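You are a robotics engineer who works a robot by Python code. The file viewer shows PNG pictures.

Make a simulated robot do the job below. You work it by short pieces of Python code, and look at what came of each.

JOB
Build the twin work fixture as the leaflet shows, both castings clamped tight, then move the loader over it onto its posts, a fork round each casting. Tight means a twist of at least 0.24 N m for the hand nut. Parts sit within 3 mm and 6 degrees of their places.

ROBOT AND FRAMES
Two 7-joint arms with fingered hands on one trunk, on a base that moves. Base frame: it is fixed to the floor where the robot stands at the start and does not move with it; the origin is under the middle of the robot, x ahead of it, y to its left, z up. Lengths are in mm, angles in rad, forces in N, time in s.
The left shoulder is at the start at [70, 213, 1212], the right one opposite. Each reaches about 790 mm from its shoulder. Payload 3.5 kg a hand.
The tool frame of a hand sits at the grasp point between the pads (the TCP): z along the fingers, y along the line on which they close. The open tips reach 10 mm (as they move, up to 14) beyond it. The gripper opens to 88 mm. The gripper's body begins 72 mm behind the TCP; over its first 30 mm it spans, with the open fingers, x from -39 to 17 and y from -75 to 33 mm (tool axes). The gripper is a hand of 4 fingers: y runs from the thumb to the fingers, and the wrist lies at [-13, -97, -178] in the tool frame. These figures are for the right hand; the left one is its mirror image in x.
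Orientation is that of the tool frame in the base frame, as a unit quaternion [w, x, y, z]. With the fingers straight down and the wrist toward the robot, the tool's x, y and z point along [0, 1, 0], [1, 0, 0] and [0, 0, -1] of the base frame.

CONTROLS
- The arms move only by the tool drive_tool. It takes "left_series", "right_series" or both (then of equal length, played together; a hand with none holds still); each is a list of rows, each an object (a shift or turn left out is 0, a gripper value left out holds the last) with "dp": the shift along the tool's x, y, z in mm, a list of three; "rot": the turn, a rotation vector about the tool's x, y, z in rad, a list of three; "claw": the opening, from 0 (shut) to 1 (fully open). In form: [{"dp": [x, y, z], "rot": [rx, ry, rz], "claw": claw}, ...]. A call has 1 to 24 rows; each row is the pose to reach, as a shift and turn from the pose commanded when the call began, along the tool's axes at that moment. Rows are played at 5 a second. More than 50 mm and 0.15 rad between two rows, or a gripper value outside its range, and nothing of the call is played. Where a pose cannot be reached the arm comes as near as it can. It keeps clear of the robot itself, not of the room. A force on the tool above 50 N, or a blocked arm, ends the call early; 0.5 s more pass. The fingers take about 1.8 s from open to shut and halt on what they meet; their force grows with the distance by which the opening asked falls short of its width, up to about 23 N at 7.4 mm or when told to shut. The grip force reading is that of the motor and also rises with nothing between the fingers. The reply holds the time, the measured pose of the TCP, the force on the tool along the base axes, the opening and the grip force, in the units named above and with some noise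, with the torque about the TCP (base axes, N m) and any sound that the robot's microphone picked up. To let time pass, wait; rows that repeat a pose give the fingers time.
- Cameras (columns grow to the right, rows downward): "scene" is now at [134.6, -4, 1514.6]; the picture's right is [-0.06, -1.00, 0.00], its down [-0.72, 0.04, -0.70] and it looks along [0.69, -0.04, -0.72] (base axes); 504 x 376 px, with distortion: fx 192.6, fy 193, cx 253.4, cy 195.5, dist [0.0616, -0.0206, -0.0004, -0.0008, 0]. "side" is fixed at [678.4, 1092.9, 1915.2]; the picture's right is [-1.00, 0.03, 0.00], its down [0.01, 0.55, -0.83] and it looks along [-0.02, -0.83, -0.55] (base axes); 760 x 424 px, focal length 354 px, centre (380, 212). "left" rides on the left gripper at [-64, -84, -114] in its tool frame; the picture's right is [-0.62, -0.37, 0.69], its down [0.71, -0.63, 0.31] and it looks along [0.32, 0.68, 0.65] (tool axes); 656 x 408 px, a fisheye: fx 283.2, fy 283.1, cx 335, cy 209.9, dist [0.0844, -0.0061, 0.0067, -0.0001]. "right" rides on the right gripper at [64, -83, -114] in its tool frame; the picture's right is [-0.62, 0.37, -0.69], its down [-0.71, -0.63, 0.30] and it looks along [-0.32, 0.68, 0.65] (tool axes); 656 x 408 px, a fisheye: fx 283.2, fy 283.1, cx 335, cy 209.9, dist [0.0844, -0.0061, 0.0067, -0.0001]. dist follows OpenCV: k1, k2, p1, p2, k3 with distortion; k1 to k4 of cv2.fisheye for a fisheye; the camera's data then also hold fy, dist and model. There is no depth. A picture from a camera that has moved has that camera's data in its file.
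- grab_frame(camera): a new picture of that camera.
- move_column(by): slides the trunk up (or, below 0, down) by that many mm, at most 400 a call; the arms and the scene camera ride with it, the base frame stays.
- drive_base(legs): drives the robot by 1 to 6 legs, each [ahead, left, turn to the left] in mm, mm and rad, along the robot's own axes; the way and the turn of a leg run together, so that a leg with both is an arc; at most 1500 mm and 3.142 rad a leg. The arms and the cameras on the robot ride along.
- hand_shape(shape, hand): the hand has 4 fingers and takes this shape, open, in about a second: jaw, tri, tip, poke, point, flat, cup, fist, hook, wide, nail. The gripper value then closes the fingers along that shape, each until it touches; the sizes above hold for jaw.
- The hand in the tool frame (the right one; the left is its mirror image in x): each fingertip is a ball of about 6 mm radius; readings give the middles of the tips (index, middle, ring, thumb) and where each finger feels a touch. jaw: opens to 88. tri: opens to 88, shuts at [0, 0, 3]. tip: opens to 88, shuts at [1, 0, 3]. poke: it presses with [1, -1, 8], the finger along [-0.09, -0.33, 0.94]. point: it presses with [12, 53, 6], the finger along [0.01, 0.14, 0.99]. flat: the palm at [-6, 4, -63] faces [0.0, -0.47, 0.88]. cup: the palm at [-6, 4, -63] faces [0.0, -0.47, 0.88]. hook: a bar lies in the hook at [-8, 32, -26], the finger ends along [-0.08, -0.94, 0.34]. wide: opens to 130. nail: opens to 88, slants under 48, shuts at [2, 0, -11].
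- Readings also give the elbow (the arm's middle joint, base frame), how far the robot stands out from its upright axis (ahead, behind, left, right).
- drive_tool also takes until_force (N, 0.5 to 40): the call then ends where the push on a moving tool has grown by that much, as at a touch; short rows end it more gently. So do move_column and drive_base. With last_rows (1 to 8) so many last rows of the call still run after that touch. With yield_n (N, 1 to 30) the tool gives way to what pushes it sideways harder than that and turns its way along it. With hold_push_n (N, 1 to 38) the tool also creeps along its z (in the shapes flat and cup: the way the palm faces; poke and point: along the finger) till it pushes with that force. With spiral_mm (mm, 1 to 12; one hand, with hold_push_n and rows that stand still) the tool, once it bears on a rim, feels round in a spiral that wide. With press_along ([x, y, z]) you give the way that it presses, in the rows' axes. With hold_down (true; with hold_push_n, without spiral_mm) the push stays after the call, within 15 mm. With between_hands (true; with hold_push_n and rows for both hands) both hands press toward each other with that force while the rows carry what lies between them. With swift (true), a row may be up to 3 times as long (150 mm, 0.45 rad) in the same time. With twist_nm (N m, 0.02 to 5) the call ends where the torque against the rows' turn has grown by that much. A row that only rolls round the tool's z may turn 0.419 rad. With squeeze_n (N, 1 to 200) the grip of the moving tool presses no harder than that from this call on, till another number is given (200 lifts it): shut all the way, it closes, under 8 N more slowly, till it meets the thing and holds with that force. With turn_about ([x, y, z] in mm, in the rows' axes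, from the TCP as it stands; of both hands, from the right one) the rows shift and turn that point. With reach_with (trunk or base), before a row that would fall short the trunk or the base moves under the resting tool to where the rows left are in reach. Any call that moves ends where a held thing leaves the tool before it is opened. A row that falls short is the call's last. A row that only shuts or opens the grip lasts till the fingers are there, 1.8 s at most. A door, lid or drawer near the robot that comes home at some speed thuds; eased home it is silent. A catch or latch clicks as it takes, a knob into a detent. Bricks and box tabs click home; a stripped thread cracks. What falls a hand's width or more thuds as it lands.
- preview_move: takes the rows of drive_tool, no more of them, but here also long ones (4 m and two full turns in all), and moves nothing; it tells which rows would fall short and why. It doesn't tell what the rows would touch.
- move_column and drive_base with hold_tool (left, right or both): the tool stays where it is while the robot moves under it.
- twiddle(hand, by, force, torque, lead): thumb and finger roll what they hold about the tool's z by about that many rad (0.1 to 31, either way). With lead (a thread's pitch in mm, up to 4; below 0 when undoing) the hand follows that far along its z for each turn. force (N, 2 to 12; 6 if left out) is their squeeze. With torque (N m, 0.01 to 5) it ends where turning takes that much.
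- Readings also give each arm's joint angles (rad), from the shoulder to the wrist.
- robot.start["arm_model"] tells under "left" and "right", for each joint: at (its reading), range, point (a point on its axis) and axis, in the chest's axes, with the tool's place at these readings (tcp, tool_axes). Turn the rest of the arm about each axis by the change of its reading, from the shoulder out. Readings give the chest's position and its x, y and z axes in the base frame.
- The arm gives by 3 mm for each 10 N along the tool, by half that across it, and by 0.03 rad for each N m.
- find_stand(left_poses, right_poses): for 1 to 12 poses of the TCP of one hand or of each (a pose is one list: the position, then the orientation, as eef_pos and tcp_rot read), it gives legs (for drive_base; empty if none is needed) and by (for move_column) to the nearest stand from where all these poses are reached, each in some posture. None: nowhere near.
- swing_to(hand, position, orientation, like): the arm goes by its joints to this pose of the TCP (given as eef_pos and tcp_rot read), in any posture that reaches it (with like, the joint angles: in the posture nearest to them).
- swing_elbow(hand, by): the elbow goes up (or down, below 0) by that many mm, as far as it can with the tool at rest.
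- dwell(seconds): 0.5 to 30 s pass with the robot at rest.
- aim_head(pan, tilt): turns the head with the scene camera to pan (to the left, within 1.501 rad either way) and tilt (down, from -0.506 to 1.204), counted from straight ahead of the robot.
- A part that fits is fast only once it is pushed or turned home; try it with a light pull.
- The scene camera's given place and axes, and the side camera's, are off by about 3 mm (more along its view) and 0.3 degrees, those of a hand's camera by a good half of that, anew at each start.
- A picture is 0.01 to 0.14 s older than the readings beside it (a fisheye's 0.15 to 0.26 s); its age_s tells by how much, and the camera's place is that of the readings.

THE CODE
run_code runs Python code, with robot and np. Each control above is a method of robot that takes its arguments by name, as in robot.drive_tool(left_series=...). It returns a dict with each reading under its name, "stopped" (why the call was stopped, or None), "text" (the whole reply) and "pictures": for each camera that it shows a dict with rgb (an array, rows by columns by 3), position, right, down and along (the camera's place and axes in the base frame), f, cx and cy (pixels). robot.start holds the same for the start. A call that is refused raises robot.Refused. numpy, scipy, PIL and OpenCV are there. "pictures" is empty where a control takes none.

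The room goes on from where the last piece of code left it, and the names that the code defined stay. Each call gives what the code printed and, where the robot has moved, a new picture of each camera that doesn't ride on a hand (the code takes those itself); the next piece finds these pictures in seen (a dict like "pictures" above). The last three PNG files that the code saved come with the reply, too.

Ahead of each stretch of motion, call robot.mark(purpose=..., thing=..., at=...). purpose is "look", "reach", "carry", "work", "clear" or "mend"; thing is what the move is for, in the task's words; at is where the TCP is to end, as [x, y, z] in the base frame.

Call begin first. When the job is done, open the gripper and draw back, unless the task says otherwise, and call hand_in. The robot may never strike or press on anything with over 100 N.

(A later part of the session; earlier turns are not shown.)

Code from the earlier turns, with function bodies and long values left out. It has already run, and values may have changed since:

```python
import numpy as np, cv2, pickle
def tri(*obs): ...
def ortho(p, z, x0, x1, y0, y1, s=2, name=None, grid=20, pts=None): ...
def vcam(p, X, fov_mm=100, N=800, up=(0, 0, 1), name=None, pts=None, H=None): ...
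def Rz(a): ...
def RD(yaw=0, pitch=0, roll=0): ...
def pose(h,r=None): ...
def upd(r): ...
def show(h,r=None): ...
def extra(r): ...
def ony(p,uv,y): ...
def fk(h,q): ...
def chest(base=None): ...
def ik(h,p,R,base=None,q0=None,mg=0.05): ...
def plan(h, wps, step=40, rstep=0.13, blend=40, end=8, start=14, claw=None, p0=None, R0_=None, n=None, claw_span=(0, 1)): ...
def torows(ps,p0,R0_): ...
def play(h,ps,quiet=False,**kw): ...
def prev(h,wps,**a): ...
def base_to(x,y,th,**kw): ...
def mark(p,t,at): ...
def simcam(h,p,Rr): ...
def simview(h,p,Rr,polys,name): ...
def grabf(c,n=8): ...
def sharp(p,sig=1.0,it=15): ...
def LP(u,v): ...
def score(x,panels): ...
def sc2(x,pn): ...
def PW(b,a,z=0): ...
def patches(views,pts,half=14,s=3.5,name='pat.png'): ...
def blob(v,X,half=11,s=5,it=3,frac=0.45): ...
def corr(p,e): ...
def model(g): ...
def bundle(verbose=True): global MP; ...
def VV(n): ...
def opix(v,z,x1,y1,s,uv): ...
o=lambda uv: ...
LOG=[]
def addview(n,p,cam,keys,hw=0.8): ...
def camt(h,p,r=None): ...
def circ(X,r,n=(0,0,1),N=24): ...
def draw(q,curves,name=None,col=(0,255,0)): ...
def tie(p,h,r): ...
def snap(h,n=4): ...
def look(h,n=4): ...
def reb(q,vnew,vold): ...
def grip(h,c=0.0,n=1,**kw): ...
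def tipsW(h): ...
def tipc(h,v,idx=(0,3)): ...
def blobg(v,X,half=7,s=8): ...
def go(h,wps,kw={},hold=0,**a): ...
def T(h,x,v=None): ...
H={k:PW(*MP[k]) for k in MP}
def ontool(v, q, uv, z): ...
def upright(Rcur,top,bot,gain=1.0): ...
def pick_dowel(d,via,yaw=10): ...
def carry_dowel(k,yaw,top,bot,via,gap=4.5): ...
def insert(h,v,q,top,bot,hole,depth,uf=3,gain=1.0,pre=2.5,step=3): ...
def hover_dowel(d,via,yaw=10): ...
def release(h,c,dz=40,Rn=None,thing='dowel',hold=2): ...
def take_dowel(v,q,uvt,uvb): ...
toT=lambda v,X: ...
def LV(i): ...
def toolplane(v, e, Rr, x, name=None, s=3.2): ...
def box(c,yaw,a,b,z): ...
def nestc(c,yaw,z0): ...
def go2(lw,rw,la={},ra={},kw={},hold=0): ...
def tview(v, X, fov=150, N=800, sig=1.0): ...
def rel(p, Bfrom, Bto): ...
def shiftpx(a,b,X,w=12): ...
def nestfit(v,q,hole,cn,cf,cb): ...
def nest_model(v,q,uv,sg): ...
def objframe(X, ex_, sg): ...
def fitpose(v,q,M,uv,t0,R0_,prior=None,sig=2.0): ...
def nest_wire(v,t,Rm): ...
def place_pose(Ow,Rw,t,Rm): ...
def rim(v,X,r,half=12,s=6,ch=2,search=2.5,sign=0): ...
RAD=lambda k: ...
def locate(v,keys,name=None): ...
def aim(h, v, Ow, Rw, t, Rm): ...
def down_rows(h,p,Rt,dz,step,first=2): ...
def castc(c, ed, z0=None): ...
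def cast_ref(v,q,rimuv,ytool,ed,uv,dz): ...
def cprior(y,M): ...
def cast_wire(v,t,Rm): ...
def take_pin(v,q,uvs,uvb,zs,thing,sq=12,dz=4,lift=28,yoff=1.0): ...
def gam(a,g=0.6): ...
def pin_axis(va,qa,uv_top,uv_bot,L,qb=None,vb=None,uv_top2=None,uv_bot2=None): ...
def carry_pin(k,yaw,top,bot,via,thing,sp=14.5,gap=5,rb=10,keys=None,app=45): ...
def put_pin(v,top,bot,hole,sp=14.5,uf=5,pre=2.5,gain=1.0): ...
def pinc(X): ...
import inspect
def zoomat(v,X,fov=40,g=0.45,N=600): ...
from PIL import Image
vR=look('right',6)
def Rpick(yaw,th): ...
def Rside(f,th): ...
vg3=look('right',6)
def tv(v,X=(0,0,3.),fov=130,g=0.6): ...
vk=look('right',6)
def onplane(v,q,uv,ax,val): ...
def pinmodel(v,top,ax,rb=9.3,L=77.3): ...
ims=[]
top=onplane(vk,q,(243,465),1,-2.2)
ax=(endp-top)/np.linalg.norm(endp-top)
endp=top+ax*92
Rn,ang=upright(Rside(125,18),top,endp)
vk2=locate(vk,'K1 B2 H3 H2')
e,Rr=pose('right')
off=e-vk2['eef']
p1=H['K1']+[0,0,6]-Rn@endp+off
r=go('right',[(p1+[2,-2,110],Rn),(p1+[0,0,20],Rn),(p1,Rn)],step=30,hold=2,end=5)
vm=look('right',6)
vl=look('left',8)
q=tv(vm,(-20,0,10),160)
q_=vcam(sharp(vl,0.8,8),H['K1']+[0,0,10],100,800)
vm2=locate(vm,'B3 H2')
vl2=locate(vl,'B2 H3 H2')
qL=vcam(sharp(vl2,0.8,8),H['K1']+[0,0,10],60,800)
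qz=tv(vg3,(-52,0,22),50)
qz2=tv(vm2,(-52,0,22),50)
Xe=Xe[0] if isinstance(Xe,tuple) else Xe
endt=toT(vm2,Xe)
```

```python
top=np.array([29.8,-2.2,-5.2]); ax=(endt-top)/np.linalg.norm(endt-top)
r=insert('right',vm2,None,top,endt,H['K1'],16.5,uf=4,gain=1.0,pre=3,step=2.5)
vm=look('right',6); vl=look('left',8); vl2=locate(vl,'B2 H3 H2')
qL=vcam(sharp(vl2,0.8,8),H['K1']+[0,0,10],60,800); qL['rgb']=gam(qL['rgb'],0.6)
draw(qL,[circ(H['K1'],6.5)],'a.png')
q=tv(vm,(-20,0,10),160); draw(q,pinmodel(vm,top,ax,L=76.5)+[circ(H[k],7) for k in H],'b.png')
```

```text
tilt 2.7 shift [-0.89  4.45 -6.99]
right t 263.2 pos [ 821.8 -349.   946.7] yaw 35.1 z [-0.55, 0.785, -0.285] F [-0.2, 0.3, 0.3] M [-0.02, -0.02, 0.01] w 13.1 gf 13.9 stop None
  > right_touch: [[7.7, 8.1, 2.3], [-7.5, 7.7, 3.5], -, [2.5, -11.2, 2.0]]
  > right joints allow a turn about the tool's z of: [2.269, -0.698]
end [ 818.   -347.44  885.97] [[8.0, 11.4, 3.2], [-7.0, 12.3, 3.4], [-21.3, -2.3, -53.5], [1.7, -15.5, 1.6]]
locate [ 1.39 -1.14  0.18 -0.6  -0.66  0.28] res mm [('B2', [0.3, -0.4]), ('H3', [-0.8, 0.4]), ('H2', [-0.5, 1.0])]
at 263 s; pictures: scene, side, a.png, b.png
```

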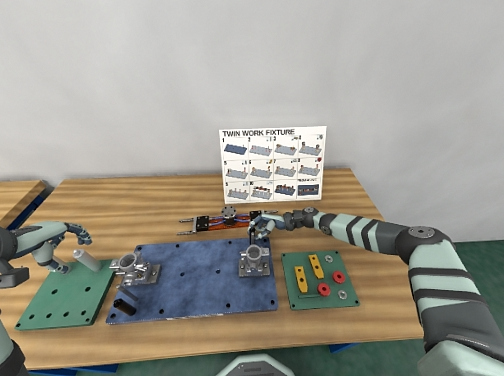

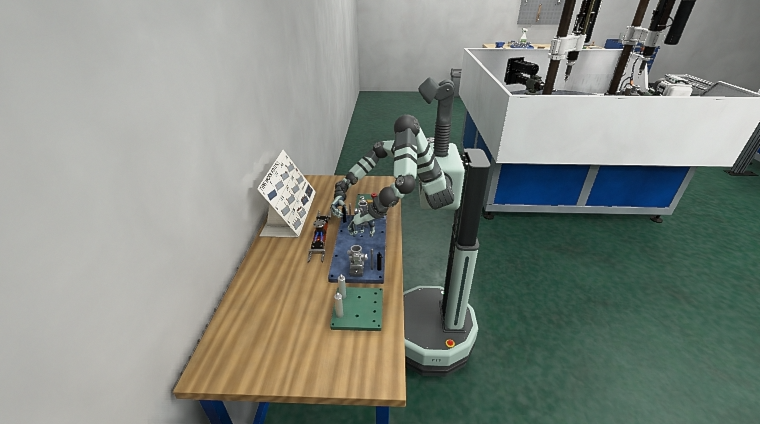

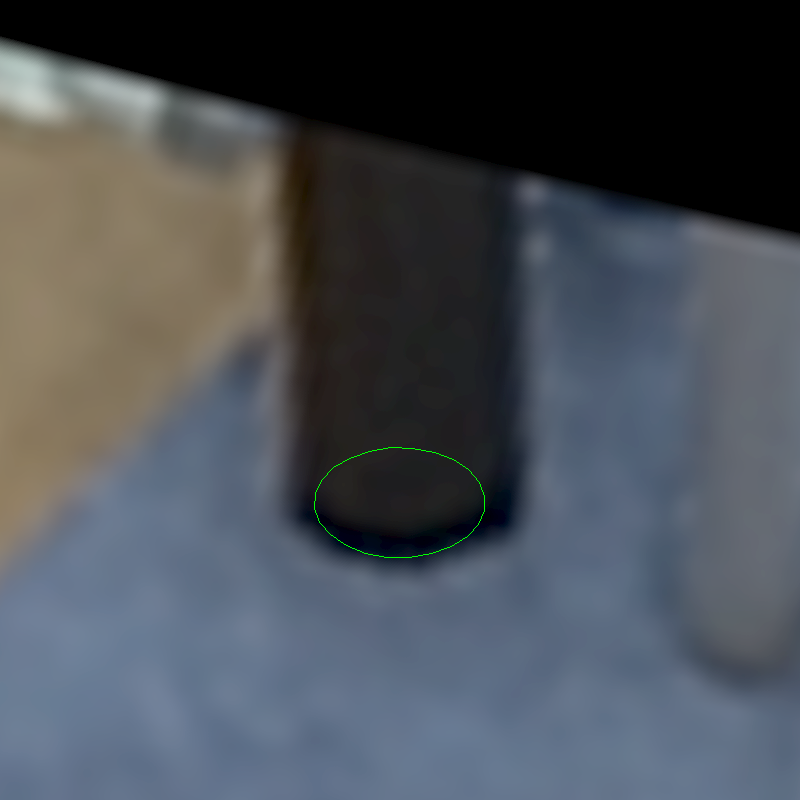

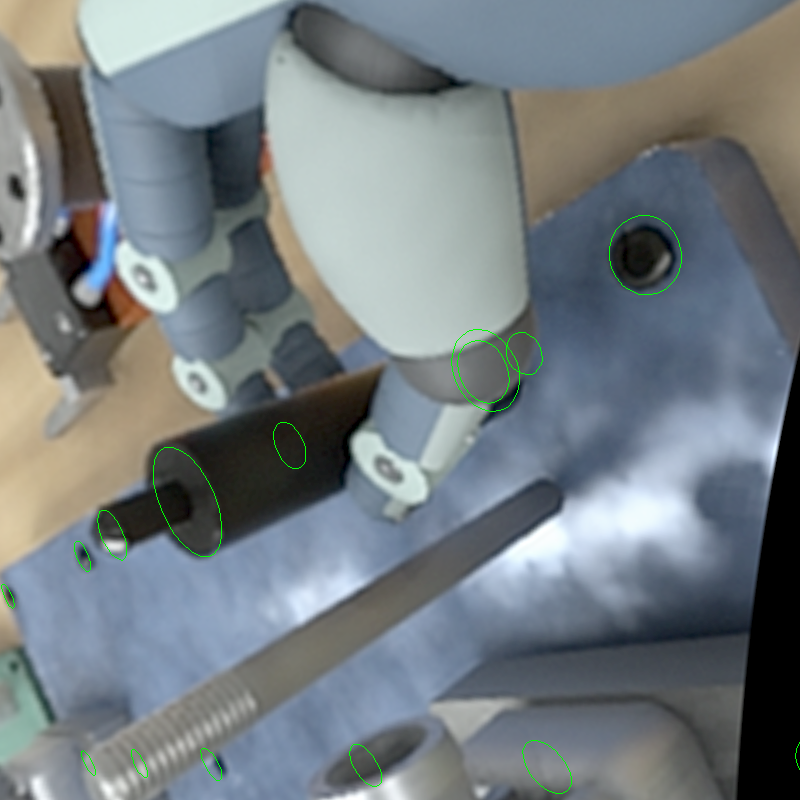

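```python
vR2=locate(vR,'K1 B3 F3 B2 H3')
ortho(sharp(vR2,0.8,8),897,590,790,-640,-430,4,'a.png',20)
for nm in ('R1','R2'):
    w_=VV(nm); print(nm,w_['position'])
print(vR2['position'])
ortho(sharp(VV('R2'),0.8,8),897,590,790,-640,-430,4,'b.png',20)
ortho(sharp(VV('R1'),0.8,8),897,590,790,-640,-430,4,'c.png',20)
print([(i,LV(i)['position'].round().tolist()) for i in range(len(LOG))])
```

```text
locate [-0.08 -0.11  0.57  0.32 -0.09 -0.08] res mm [('K1', [-0.9, -0.5]), ('B3', [0.0, 0.1]), ('F3', [0.1, 0.1]), ('B2', [0.3, 0.2]), ('H3', [-0.8, -1.5])]
R1 [ 668.36 -297.05 1309.3 ]
R2 [ 625.45 -534.5  1237.18]
[ 602.93 -496.12 1238.43]
[(0, [602.0, 51.0, 1071.0]), (1, [625.0, -534.0, 1237.0]), (2, [599.0, 51.0, 1031.0]), (3, [597.0, 49.0, 1029.0]), (4, [597.0, 50.0, 1029.0]), (5, [603.0, 51.0, 1045.0]), (6, [602.0, 51.0, 1031.0]), (7, [593.0, 50.0, 1060.0]), (8, [599.0, 51.0, 1041.0]), (9, [599.0, 50.0, 1041.0]), (10, [598.0, 51.0, 1032.0]), (11, [598.0, 51.0, 1061.0]), (12, [664.0, -34.0, 1058.0]), (13, [658.0, -24.0, 1057.0]), (14, [658.0, -23.0, 1033.0]), (15, [658.0, -23.0, 1033.0]), (16, [660.0, -35.0, 1071.0]), (17, [602.0, 96.0, 1032.0]), (18, [603.0, 97.0, 1059.0]), (19, [699.0, -141.0, 1054.0]), (20, [699.0, -138.0, 1031.0]), (21, [700.0, -138.0, 1074.0]), (22, [604.0, 137.0, 1047.0]), (23, [604.0, 138.0, 1058.0]), (24, [635.0, -346.0, 1057.0]), (25, [624.0, -536.0, 1237.0]), (26, [636.0, -343.0, 1034.0]), (27, [625.0, -536.0, 1237.0]), (28, [608.0, 182.0, 1048.0]), (29, [625.0, -535.0, 1236.0]), (30, [607.0, 182.0, 1059.0]), (31, [619.0, -381.0, 1055.0]), (32, [625.0, -536.0, 1238.0]), (33, [625.0, -536.0, 1238.0]), (34, [620.0, -377.0, 1035.0]), (35, [624.0, -535.0, 1237.0]), (36, [854.0, 463.0, 1197.0]), (37, [873.0, -70.0, 1238.0]), (38, [991.0, 297.0, 1062.0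]), (39, [989.0, 299.0, 1012.0]), (40, [991.0, 300.0, 1038.0]), (41, [873.0, 117.0, 1065.0]), (42, [999.0, 285.0, 1058.0]), (43, [1003.0, 282.0, 1008.0]), (44, [838.0, 382.0, 1169.0]), (45, [828.0, 172.0, 1171.0]), (46, [838.0, 383.0, 1169.0]), (47, [998.0, 288.0, 1020.0]), (48, [996.0, 297.0, 1004.0]), (49, [996.0, 297.0, 1024.0]), (50, [829.0, 171.0, 1171.0]), (51, [996.0, 297.0, 1024.0]), (52, [673.0, -61.0, 1167.0]), (53, [636.0, -270.0, 1172.0]), (54, [662.0, -53.0, 1062.0]), (55, [646.0, -277.0, 1066.0]), (56, [661.0, -49.0, 1032.0]), (57, [644.0, -279.0, 1038.0]), (58, [660.0, -49.0, 1032.0]), (59, [644.0, -279.0, 1037.0]), (60, [679.0, -40.0, 1223.0]), (61, [612.0, -286.0, 1229.0]), (62, [883.0, 323.0, 1117.0]), (63, [798.0, 522.0, 1238.0]), (64, [885.0, 322.0, 1081.0]), (65, [886.0, 324.0, 1102.0]), (66, [799.0, 522.0, 1238.0]), (67, [1053.0, -117.0, 1111.0]), (68, [852.0, -269.0, 1237.0]), (69, [1049.0, -116.0, 1075.0]), (70, [853.0, -269.0, 1237.0]), (71, [1049.0, -116.0, 1100.0]), (72, [853.0, -269.0, 1237.0]), (73, [695.0, -87.0, 1212.0]), (74, [632.0, -278.0, 1237.0]), (75, [669.0, -96.0, 1128.0]), (76, [639.0, -278.0, 1136.0]), (77, [672.0, -93.0, 1113.0]), (78, [637.0, -277.0, 1121.0]), (79, [670.0, -93.0, 1114.0]), (80, [637.0, -278.0, 1119.0]), (81, [695.0, 47.0, 1112.0]), (82, [603.0, -496.0, 1236.0]), (83, [694.0, 48.0, 1082.0]), (84, [694.0, 48.0, 1110.0]), (85, [691.0, -101.0, 1107.0]), (86, [692.0, -100.0, 1087.0]), (87, [685.0, 145.0, 1113.0]), (88, [686.0, 146.0, 1083.0]), (89, [685.0, 146.0, 1109.0]), (90, [685.0, 146.0, 1109.0]), (91, [686.0, 146.0, 1098.0]), (92, [686.0, 133.0, 1090.0]), (93, [684.0, 133.0, 1094.0]), (94, [603.0, -496.0, 1238.0]), (95, [719.0, 494.0, 1201.0]), (96, [725.0, 487.0, 1023.0]), (97, [725.0, 486.0, 993.0]), (98, [725.0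, 473.0, 1014.0]), (99, [771.0, 248.0, 1196.0]), (100, [800.0, -478.0, 1196.0]), (101, [624.0, -8.0, 1231.0]), (102, [805.0, -472.0, 1069.0]), (103, [624.0, -5.0, 1231.0]), (104, [806.0, -474.0, 1041.0]), (105, [624.0, -5.0, 1232.0])]
at 263 s; pictures: a.png, b.png, c.png
```

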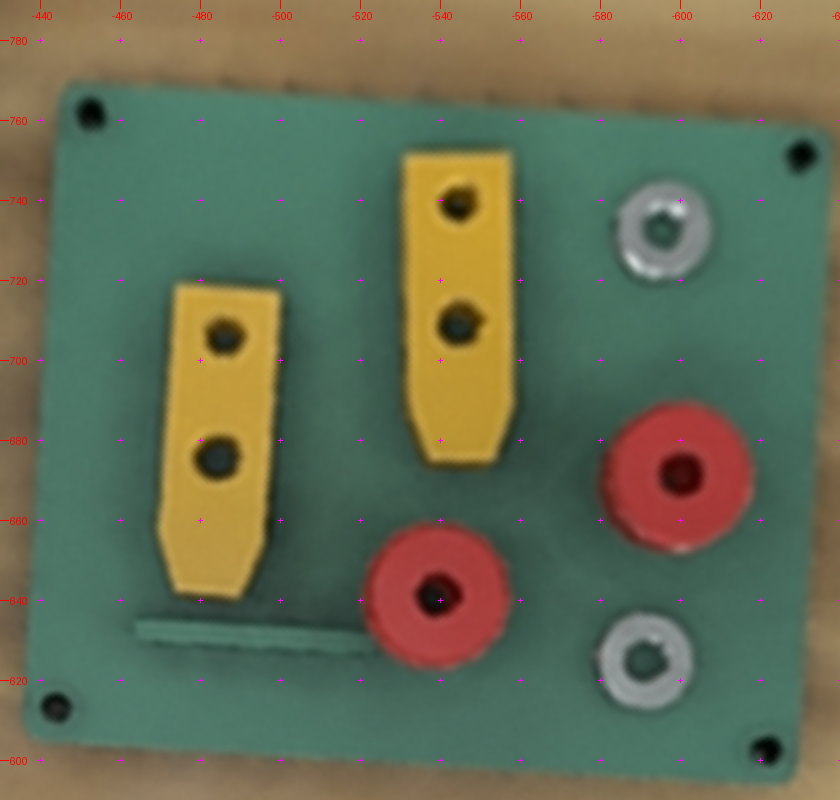

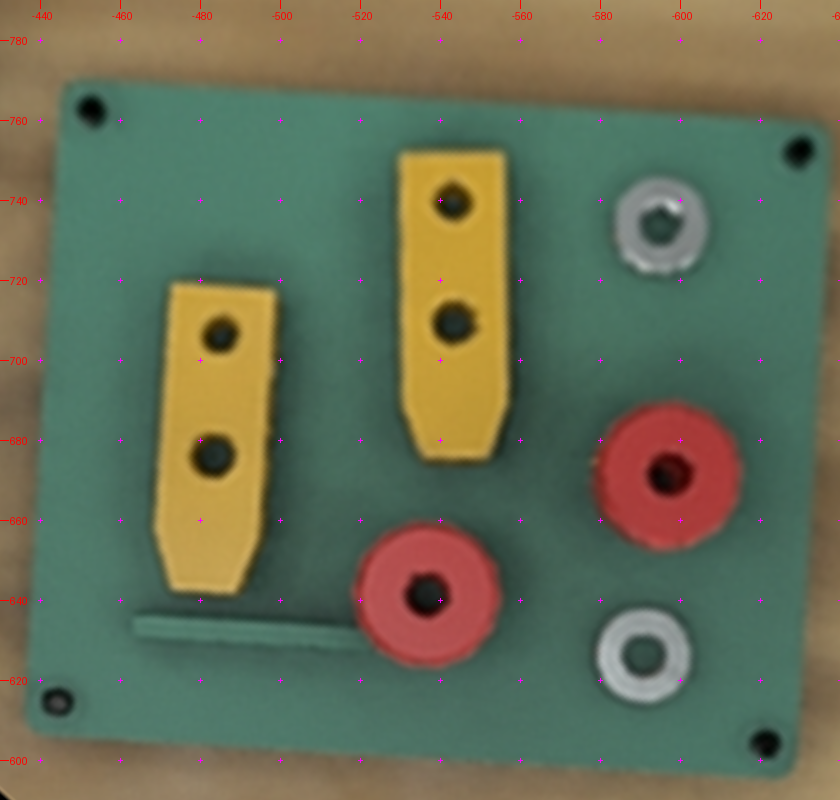

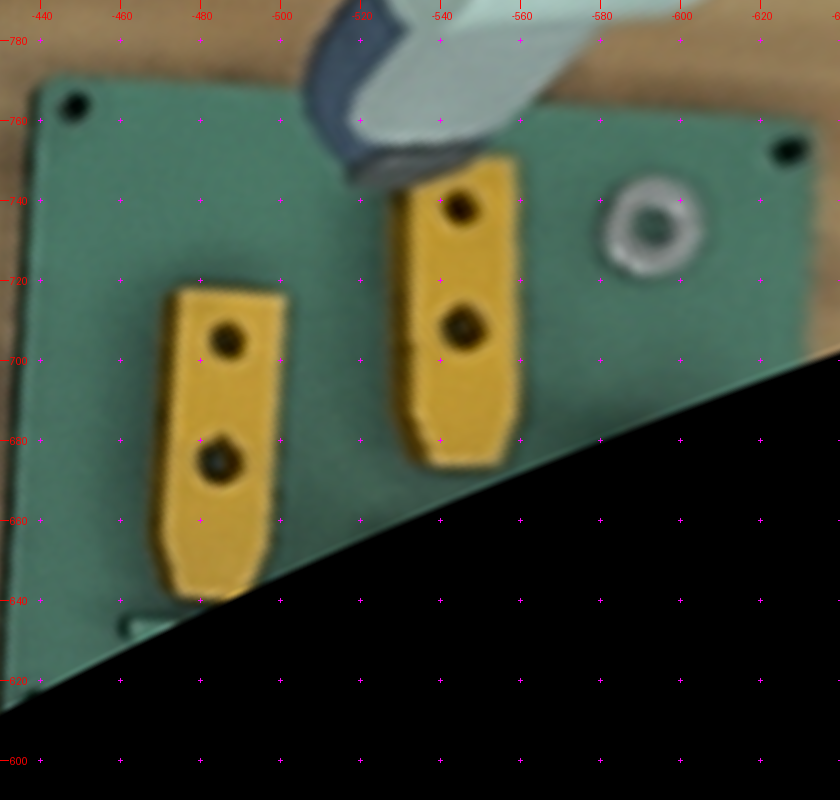

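```python
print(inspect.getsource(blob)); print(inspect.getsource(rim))
views=[VV('R1'),VV('R2'),vR2]+[LV(i) for i in (24,31,53,55,57,61,68,74,76,78,100,102,104)]
X0=np.array([690,-540,897.])
ims=[]
for w_ in views:
    im=ortho(w_,897,590,790,-640,-430,1.5,None,100)
    ims.append(np.array(im))
ims=[np.hstack(ims[i:i+4]) for i in range(0,16,4)]
Image.fromarray(np.vstack(ims)).save('a.png')
```

```text
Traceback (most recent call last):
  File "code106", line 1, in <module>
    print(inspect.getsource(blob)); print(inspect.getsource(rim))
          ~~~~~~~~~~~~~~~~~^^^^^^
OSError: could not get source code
at 263 s; pictures: none, as the robot has not moved
```

```python
views=[VV('R1'),VV('R2'),vR2]+[LV(i) for i in (24,31,53,55,57,61,68,74,76,78,100,102,104)]
ims=[]
for w_ in views:
    im=ortho(w_,897,590,790,-640,-430,1.5,None,100)
    ims.append(np.array(im))
ims=[np.hstack(ims[i:i+4]) for i in range(0,16,4)]
Image.fromarray(np.vstack(ims)).save('a.png')
```

```text
at 263 s; pictures: a.png
```

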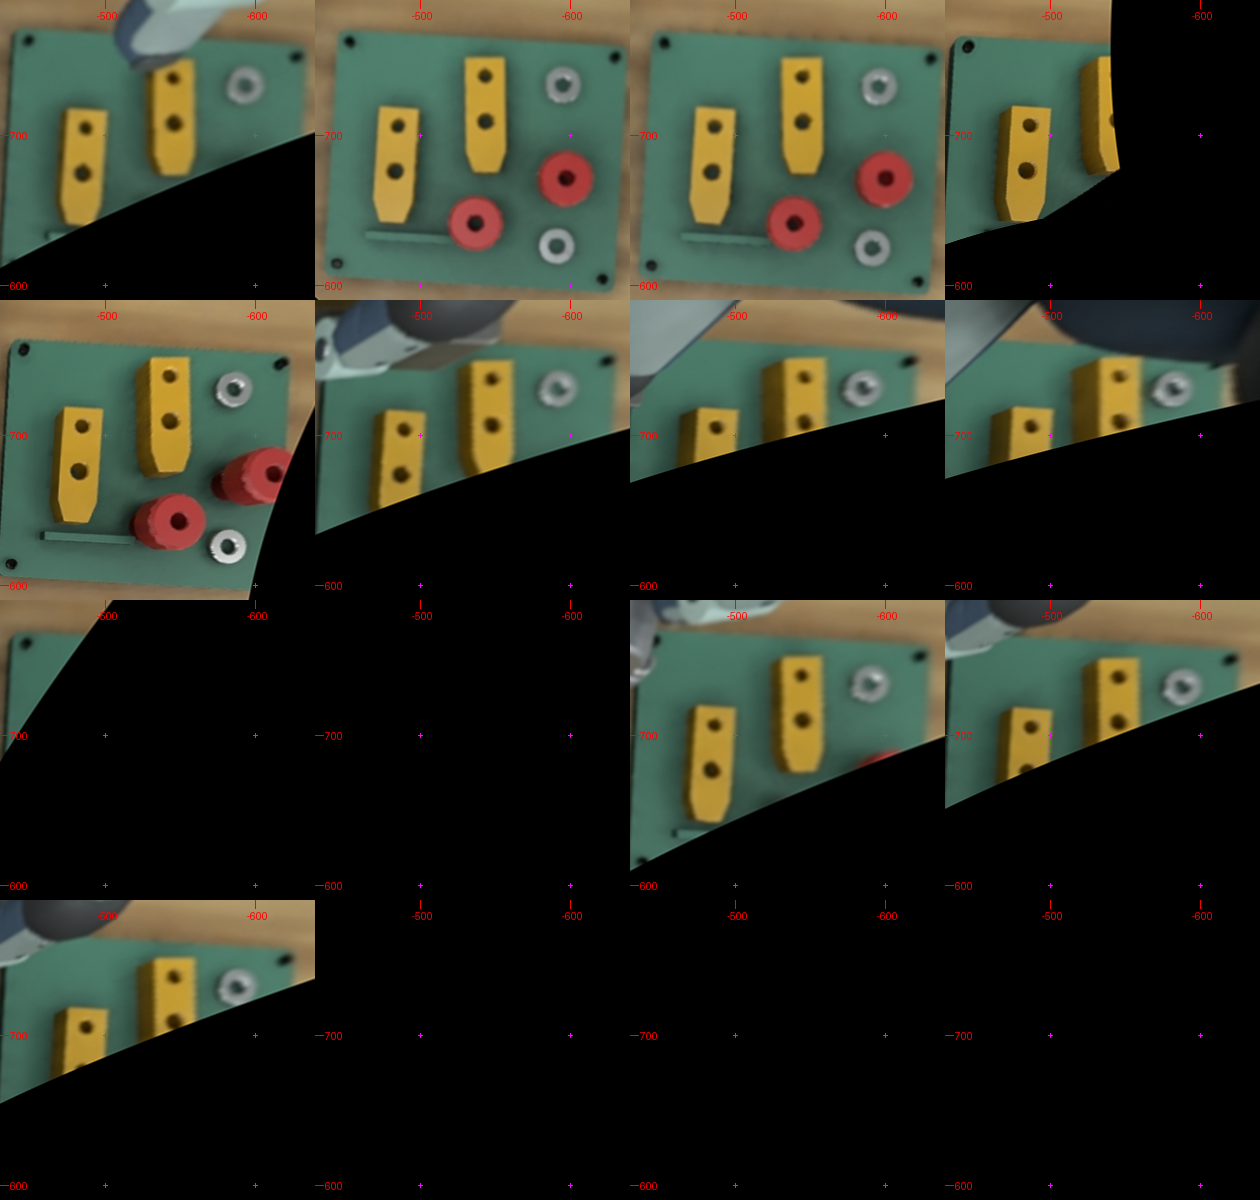

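```python
v31=LV(31)
ortho(sharp(v31,0.8,8),897,590,790,-640,-430,4,'a.png',20)
qn=vcam(sharp(v31,0.8,8),np.array([645,-560,900.]),110,900); draw(qn,[],'b.png')
qs=vcam(sharp(v31,0.8,8),np.array([690,-510,895.]),130,900); draw(qs,[],'c.png')
```

```text
at 263 s; pictures: a.png, b.png, c.png
```

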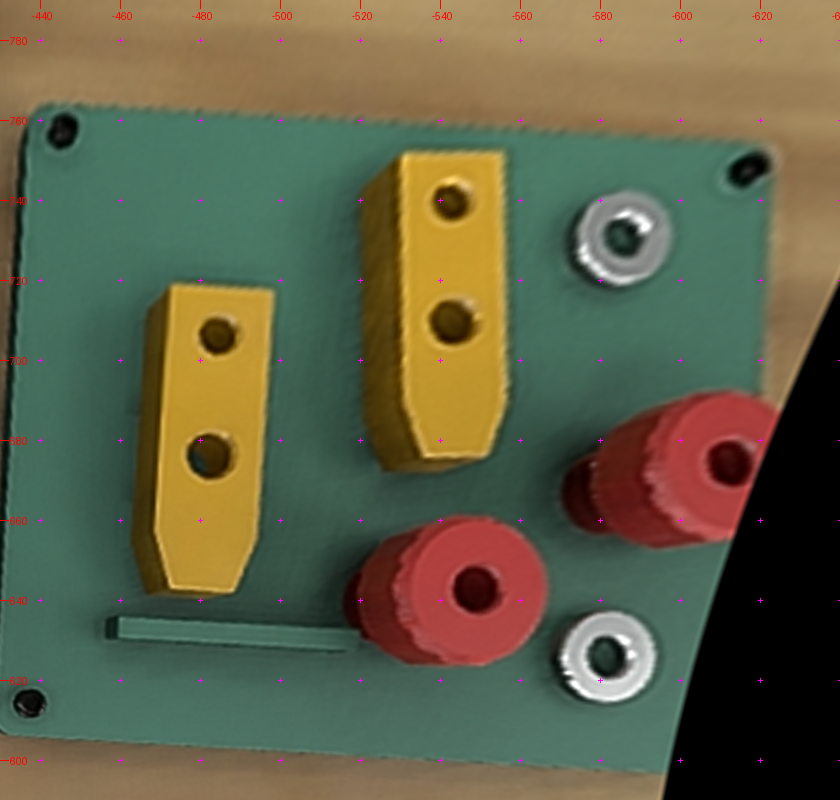

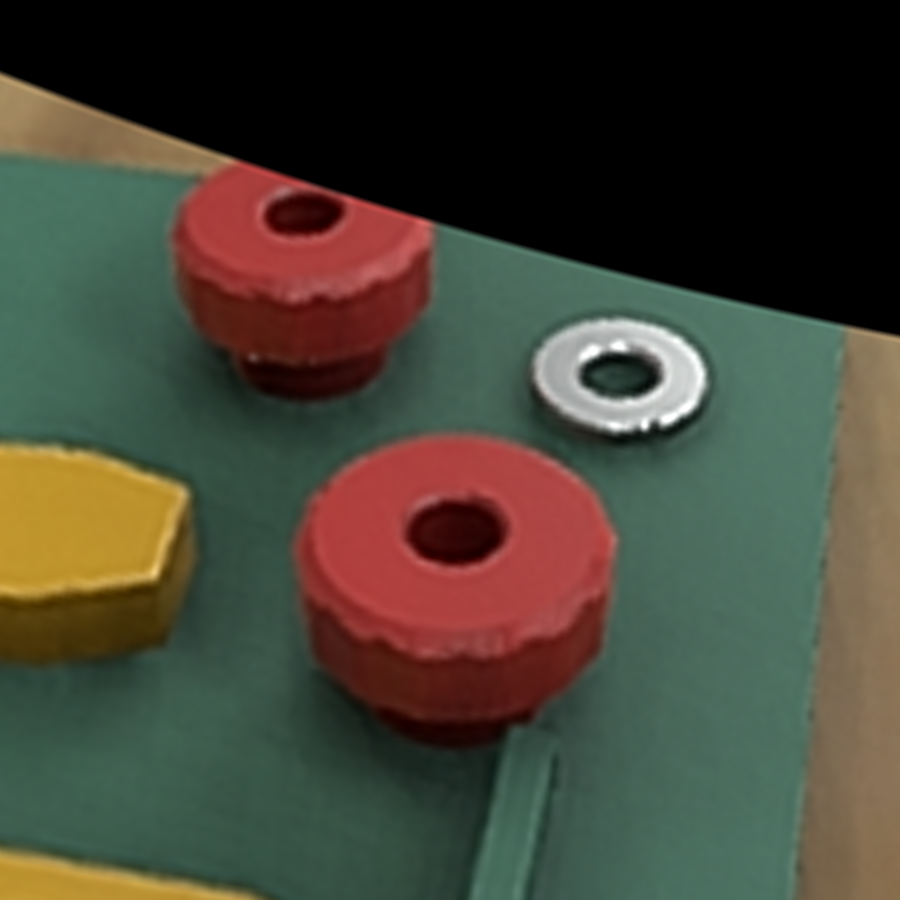

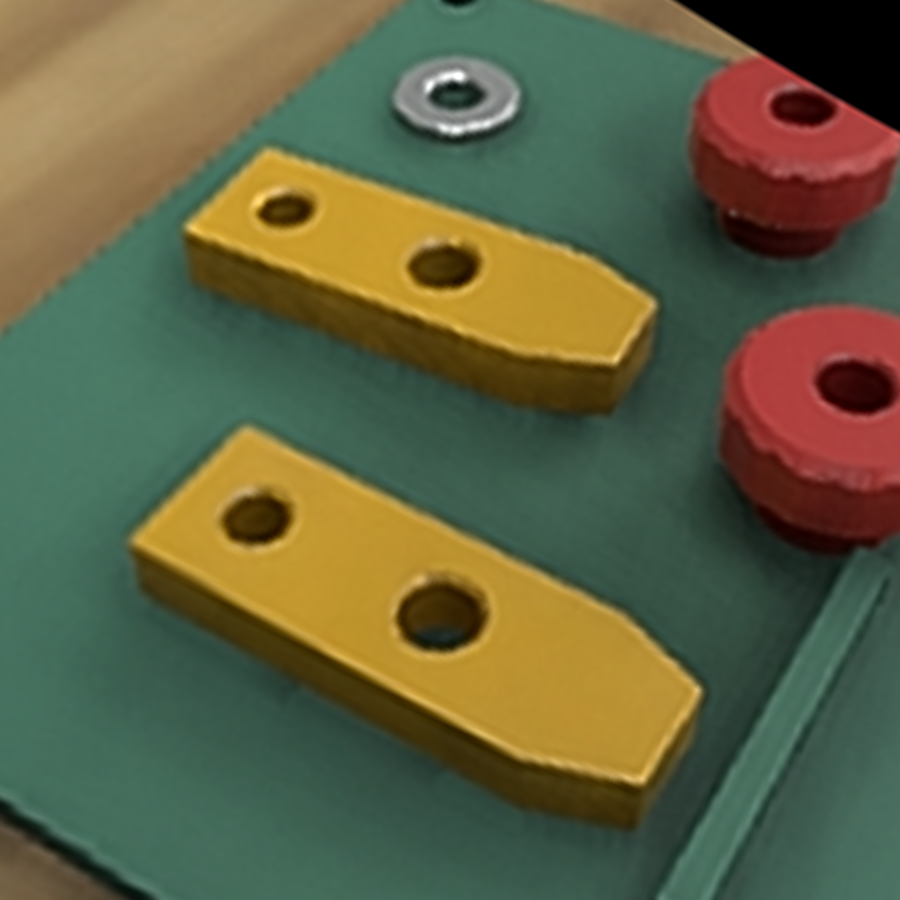

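```python
SA=dict(heel=np.array([706.2,-485.3,897.]),mid=np.array([676,-483.6,897.])); SB=dict(heel=np.array([739.6,-543.6,897.]),mid=np.array([709.3,-543.8,897.]))
NUT=[np.array([640.5,-537.2,908.6]),np.array([669.6,-595.8,908.6])]; WSH=[np.array([736,-597,889.]),np.array([626,-593,889.])]
STUD={'L':np.array([683.2,-4.0,1007.]),'R':np.array([787.1,-345.5,1007.])}
def iks(h,p,yaw,B,pitch=0,roll=0):
    best=None
    for q0 in (None,np.array([2.6,0.8,0.5,1.9,0.8,0,-0.8]),np.array([2.6,0.8,0.5,1.9,0.8,0,1.5]),np.array([1.8,0.8,0.7,1.7,0.3,0,-2]),np.array([2.2,1.2,-0.5,1.7,0.3,0,1.])):
        q,er,el=ik(h,p,RD(yaw,pitch,roll),B,q0)
        if best is None or er<best[1]-0.01: best=(q,er,el)
        if er<0.5: break
    return best
for B in [(326,-300,-0.06),(326,-150,-0.06),(250,-150,-0.06),(326,0,-0.06)]:
    print(B)
    for nm,p,yaws in (('A',SA['mid'],(87,-93)),('B',SB['mid'],(90,-90)),('R',STUD['R'],(87,-93)),('L',STUD['L'],(87,-93))):
        for y_ in yaws:
            for h in ('right','left'):
                q,er,el=iks(h,p,y_,B)
                if er<1: print('  ',nm,h,y_,q,el)
```

```text
(326, -300, -0.06)
   A right 87 [ 2.07  0.85  0.49  2.11  0.25 -0.26 -2.02] [ 558.97 -741.25 1287.01]
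   A right -93 [ 2.01 -0.12  0.72  2.03  1.21 -0.29  1.86] [ 654.94 -478.6  1315.29]
   A left -93 [ 2.05 -0.35  0.58  1.68 -0.19 -0.02 -1.01] [ 650.08 -223.82 1315.69]
   B right 90 [ 2.18  0.69  0.16  1.91 -0.06 -0.52 -2.03] [ 573.89 -713.83 1319.55]
   B right -90 [ 2.01  0.03  0.6   1.99  1.2  -0.16  1.63] [ 656.68 -526.5  1317.47]
   B left -90 [ 1.84 -0.35  0.8   1.36  0.12 -0.17 -1.11] [ 663.12 -229.08 1264.88]
   R right 87 [ 2.17  0.33  0.69  1.75  0.11 -0.5  -1.47] [ 621.96 -611.3  1354.7 ]
   R left -93 [ 2.31 -0.35 -0.11  1.62 -1.   -0.27 -0.85] [ 623.61 -204.2  1378.66]
   L left 87 [ 2.62 -0.35 -0.09  2.42  0.3  -0.26  1.59] [ 561.56 -201.16 1439.31]
   L left -93 [ 2.25  0.13 -0.98  1.98 -1.4  -0.6  -1.73] [ 643.22  -43.54 1382.24]
(326, -150, -0.06)
   A right 87 [ 2.27  0.67 -0.28  1.86 -0.39 -0.64 -2.06] [ 558.79 -567.43 1337.53]
   A right -93 [2.08 0.24 0.41 2.15 1.12 0.01 1.58] [ 640.95 -442.88 1330.1 ]
   B right 90 [ 2.13  0.68 -0.3   1.52 -0.6  -0.86 -1.96] [ 572.79 -570.72 1308.14]
   B right -90 [2.08 0.42 0.35 1.99 1.13 0.1  1.26] [ 623.84 -493.99 1322.73]
   R right 87 [ 2.31  0.56  0.35  1.75 -0.01 -0.72 -1.71] [ 576.47 -527.92 1364.81]
   R right -93 [ 2.19 -0.1   0.68  1.61  1.37 -0.54  1.28] [ 632.18 -336.2  1364.21]
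   R left -93 [ 2.16 -0.35  0.43  1.27 -0.43 -0.49 -0.79] [ 639.48  -69.66 1342.01]
   L right 87 [ 2.13 -0.08  1.03  1.8   0.25 -0.17 -1.08] [ 636.85 -333.94 1355.71]
   L left 87 [ 2.66 -0.35  0.53  2.24  0.6  -0.63  1.91] [ 545.74  -66.37 1441.82]
   L left -93 [ 2.33 -0.27 -0.72  2.23 -1.37 -0.32 -1.55] [ 626.09  -15.08 1396.14]
(250, -150, -0.06)
   A right 87 [ 2.11  0.65 -0.06  1.56 -0.39 -0.78 -1.9 ] [ 508.81 -559.26 1306.84]
   A right -93 [ 1.99  0.26  0.5   1.8   1.21 -0.08  1.32] [ 573.58 -444.84 1307.31]
   B right 90 [ 1.89  0.66 -0.06  1.11 -0.71 -1.03 -1.69] [ 521.12 -563.91 1257.  ]
   B right -90 [ 1.96  0.39  0.47  1.62  1.19 -0.01  1.03] [ 564.21 -482.6  1294.36]
   R right 87 [ 2.13  0.39  0.31  1.33 -0.28 -0.91 -1.5 ] [ 546.18 -486.14 1334.41]
   R right -93 [ 2.01 -0.26  0.48  1.06  1.42 -0.67  0.93] [ 574.06 -295.1  1310.07]
   R left -93 [ 1.86 -0.35  0.38  0.7  -0.48 -0.81 -0.76] [ 592.03  -69.85 1263.75]
   L right 87 [ 2.1  -0.15  0.88  1.5   0.12 -0.39 -1.13] [ 565.8  -317.79 1341.44]
   L left 87 [ 2.5  -0.35  0.38  1.95  0.69 -0.69  1.68] [ 506.58  -64.83 1415.71]
   L left -93 [ 2.22 -0.2  -0.69  1.85 -1.42 -0.33 -1.27] [ 572.05    1.21 1372.76]
(326, 0, -0.06)
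   A right 87 [ 2.03  0.82 -0.45  1.23 -0.95 -0.99 -1.79] [ 548.66 -453.13 1273.3 ]
   A right -93 [2.19 0.64 0.13 1.97 1.03 0.2  1.04] [ 580.4  -402.54 1327.34]
   B right 90 [ 1.4   1.    0.5   0.45 -0.94 -1.61 -1.62] [ 528.97 -468.07 1158.86]
   B right -90 [2.14 0.83 0.25 1.69 1.06 0.24 0.67] [ 552.97 -441.75 1298.62]
   R right 87 [ 2.32  0.6  -0.11  1.46 -0.5  -1.01 -1.67] [ 566.45 -397.32 1355.49]
   R right -93 [ 2.25  0.24  0.48  1.72  1.28 -0.31  1.08] [ 616.46 -290.16 1374.82]
   L right 87 [ 2.15  0.42  0.94  2.14  0.33 -0.18 -1.37] [ 616.03 -330.05 1351.02]
   L left -93 [ 2.55 -0.35 -0.07  2.17 -0.98 -0.12 -1.15] [ 578.35   97.29 1426.02]
at 263 s; pictures: none, as the robot has not moved
```

```python
def sframe(S):
    d=S['mid']-S['heel']; d[2]=0; d/=np.linalg.norm(d); return d
dA=sframe(SA); yawA=np.degrees(np.arctan2(dA[1],dA[0]))-90; print(yawA)
gA=SA['mid']-4.3*dA; gA[2]=895.3
e,Rr=pose('right'); f=Rr[:,2].copy(); f[2]=0; f/=np.linalg.norm(f)
wps=[(e-f*38+[0,0,6],None),(e-f*62+[-10,-25,60],Rpick(45,-55)),(np.array([740,-470,990.]),Rpick(75,-12)),(gA+[0,0,32],RD(yawA))]
print(prev('right',wps,blend=20))
```

```text
86.77814107453415
16 every row is in reach
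right fingertips at the last pose, as now bent (base frame): [[673.0, -472.0, 924.0], [688.0, -472.0, 924.0], [701.0, -488.0, 982.0], [677.0, -499.0, 925.0]]
every row is in reach
right fingertips at the last pose, as now bent (base frame): [[673.0, -472.0, 924.0], [688.0, -472.0, 924.0], [701.0, -488.0, 982.0], [677.0, -499.0, 925.0]]
at 263 s; pictures: scene, side
```

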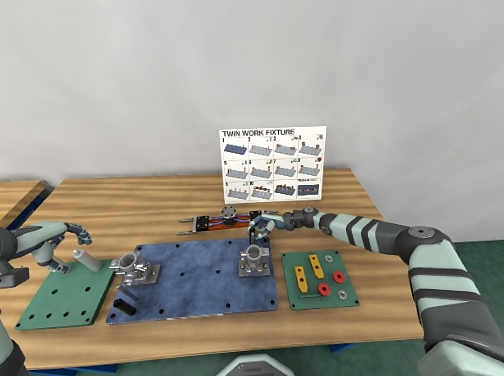

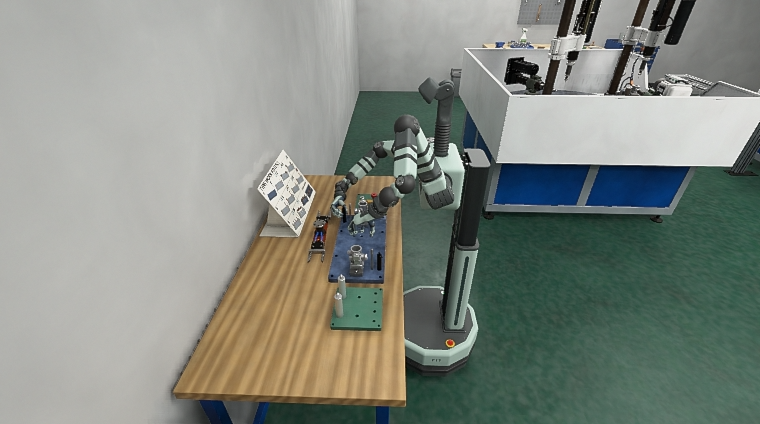

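```python
mark('clear','heel pin',e-f*38)
grip('right',0.33,1)
mark('reach','strap',gA)
r=go('right',wps,blend=20,hold=2,claw=0.45,claw_span=(0.4,0.9))
vA=look('right',6)
def strapm(mid,d,z=0):
    n=np.array([-d[1],d[0],0]); P=[(-42.8,-13),(21,-13),(35,-8.5),(35,8.5),(21,13),(-42.8,13),(-42.8,-13)]
    return [np.array([mid+a*d+b*n+[0,0,z] for a,b in P]),circ(mid+[0,0,z],5.5),circ(mid-30.3*d+[0,0,z],4.5)]
ortho(sharp(vA,0.8,8),897,620,740,-540,-420,7,'a.png',20)
q=tv(vA,(0,0,30),140,0.9); draw(q,strapm(SA['mid'],dA),'b.png')
```

```text
right t 264.5 pos [ 821.3 -349.4  944. ] yaw 34.9 z [-0.548, 0.785, -0.288] F [0.0, -0.3, 0.1] M [-0.01, -0.02, 0.03] w 29.1 gf 0.1 stop None
  > right joints allow a turn about the tool's z of: [2.269, -0.698]
  tips [[7.7, 20.6, 3.8], [-7.1, 20.9, 2.9], [-20.8, -5.7, -48.2], [-0.4, -21.9, 2.5]]
right t 268.2 pos [ 681.6 -484.4  929.7] yaw 86.9 z [0.0, 0.0, -1.0] F [0.0, 0.6, -0.1] M [-0.02, 0.0, 0.01] w 38.0 gf 0.0 stop None
  > right joints allow a turn about the tool's z of: [0.873, -1.745]
at 268 s; pictures: scene, side, a.png, b.png
```

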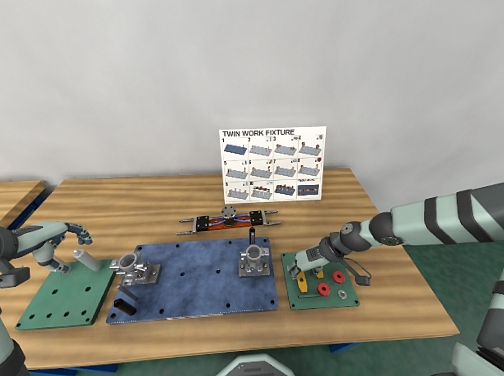

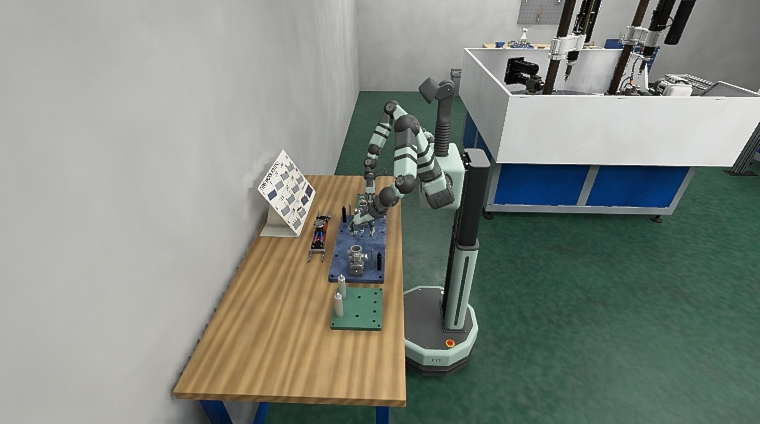

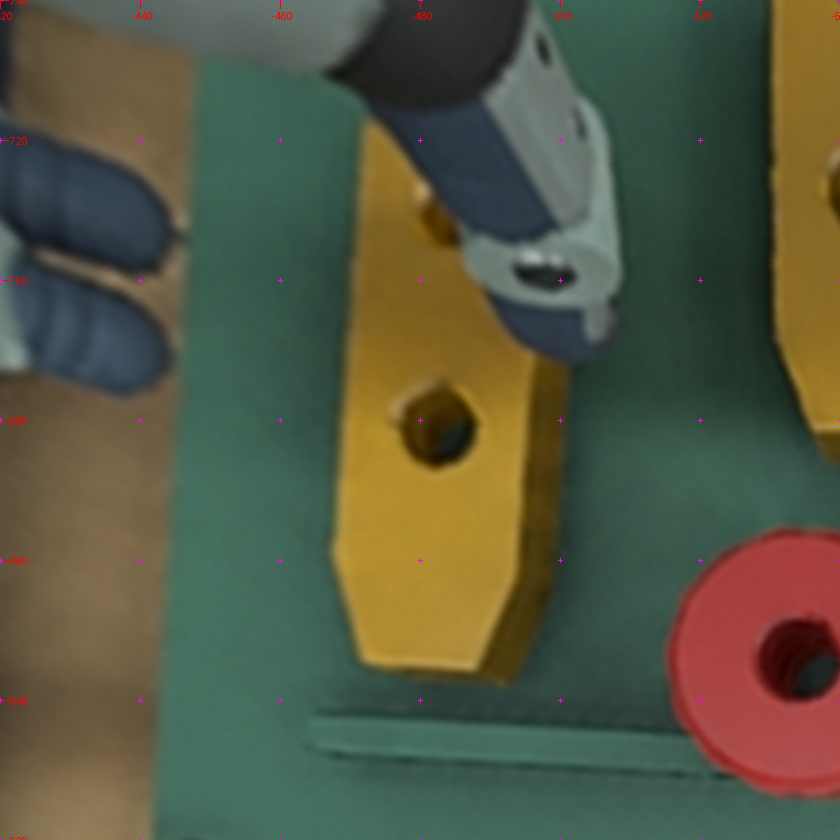

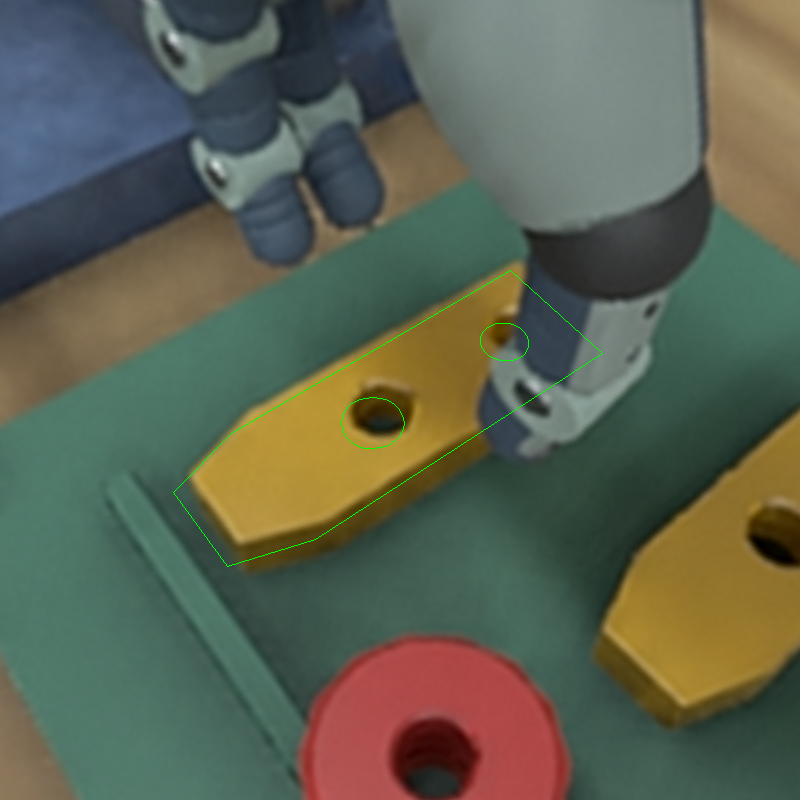

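```python
e,Rr=pose('right'); g=e+[1.3,0.7,-32.3]
ps=[[g+[0,0,dz],RD(yawA),None] for dz in (24,16,10,5,2,0)]
r=play('right',ps,until_force=2.5)
r=grip('right',0.0,2,squeeze_n=15)
vA1=look('right',6)
mark('carry','strap',STUD['R']+[4,0,-18])
e,Rr=pose('right'); r=go('right',[(e+[0,0,25],None)],step=12,hold=2); print(r['right_fingertips'],r['right_mean force'])
vA2=look('right',6)
draw(tv(vA1,(0,0,0),110,0.9),[],'a.png'); draw(tv(vA2,(0,0,0),110,0.9),[],'b.png')
```

```text
right t 270.5 pos [ 682.  -482.5  898.5] yaw 86.8 z [-0.004, 0.002, -1.0] F [-0.2, -1.0, -0.1] M [0.01, 0.02, 0.01] w 38.0 gf 0.1 stop stopped in row 6 (right hand): the force on the tool changed by as much as was asked; the commanded pose now lies on the row's line, as far along as the tool got
  > right joints allow a turn about the tool's z of: [1.222, -1.745]
  > stopped in row 6 (right hand): the force on the tool changed by as much as was asked; the commanded pose now lies on the row's line, as far along as the tool got
right t 272.2 pos [ 681.8 -483.   898.6] yaw 86.8 z [-0.004, 0.002, -1.0] F [-0.4, -0.2, 1.3] M [0.02, -0.03, -0.05] w 18.7 gf 14.7 stop None
  > right_touch: [[7.0, 11.4, 4.5], [-6.7, 11.8, 3.5], -, [-1.1, -13.5, 2.1]]
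  > right joints allow a turn about the tool's z of: [1.222, -1.745]
  tips [[7.3, 14.2, 3.6], [-7.4, 15.1, 2.9], [-21.2, -6.4, -50.7], [-0.2, -17.6, 1.5]]
right t 273.3 pos [ 681.  -483.7  923.6] yaw 86.8 z [-0.004, 0.002, -1.0] F [0.3, 0.2, -1.7] M [-0.01, -0.02, 0.0] w 18.7 gf 14.8 stop None
  > right_touch: [[6.9, 12.5, 3.9], [-6.3, 11.6, 2.6], -, [0.4, -13.9, 2.3]]
  > right joints allow a turn about the tool's z of: [1.047, -1.745]
[[7.3, 14.2, 3.6], [-7.4, 15.1, 2.9], [-20.3, -4.4, -55.0], [-0.2, -17.6, 1.5]] [-0.04, -0.5, -1.53]
at 273 s; pictures: scene, side, a.png, b.png
```

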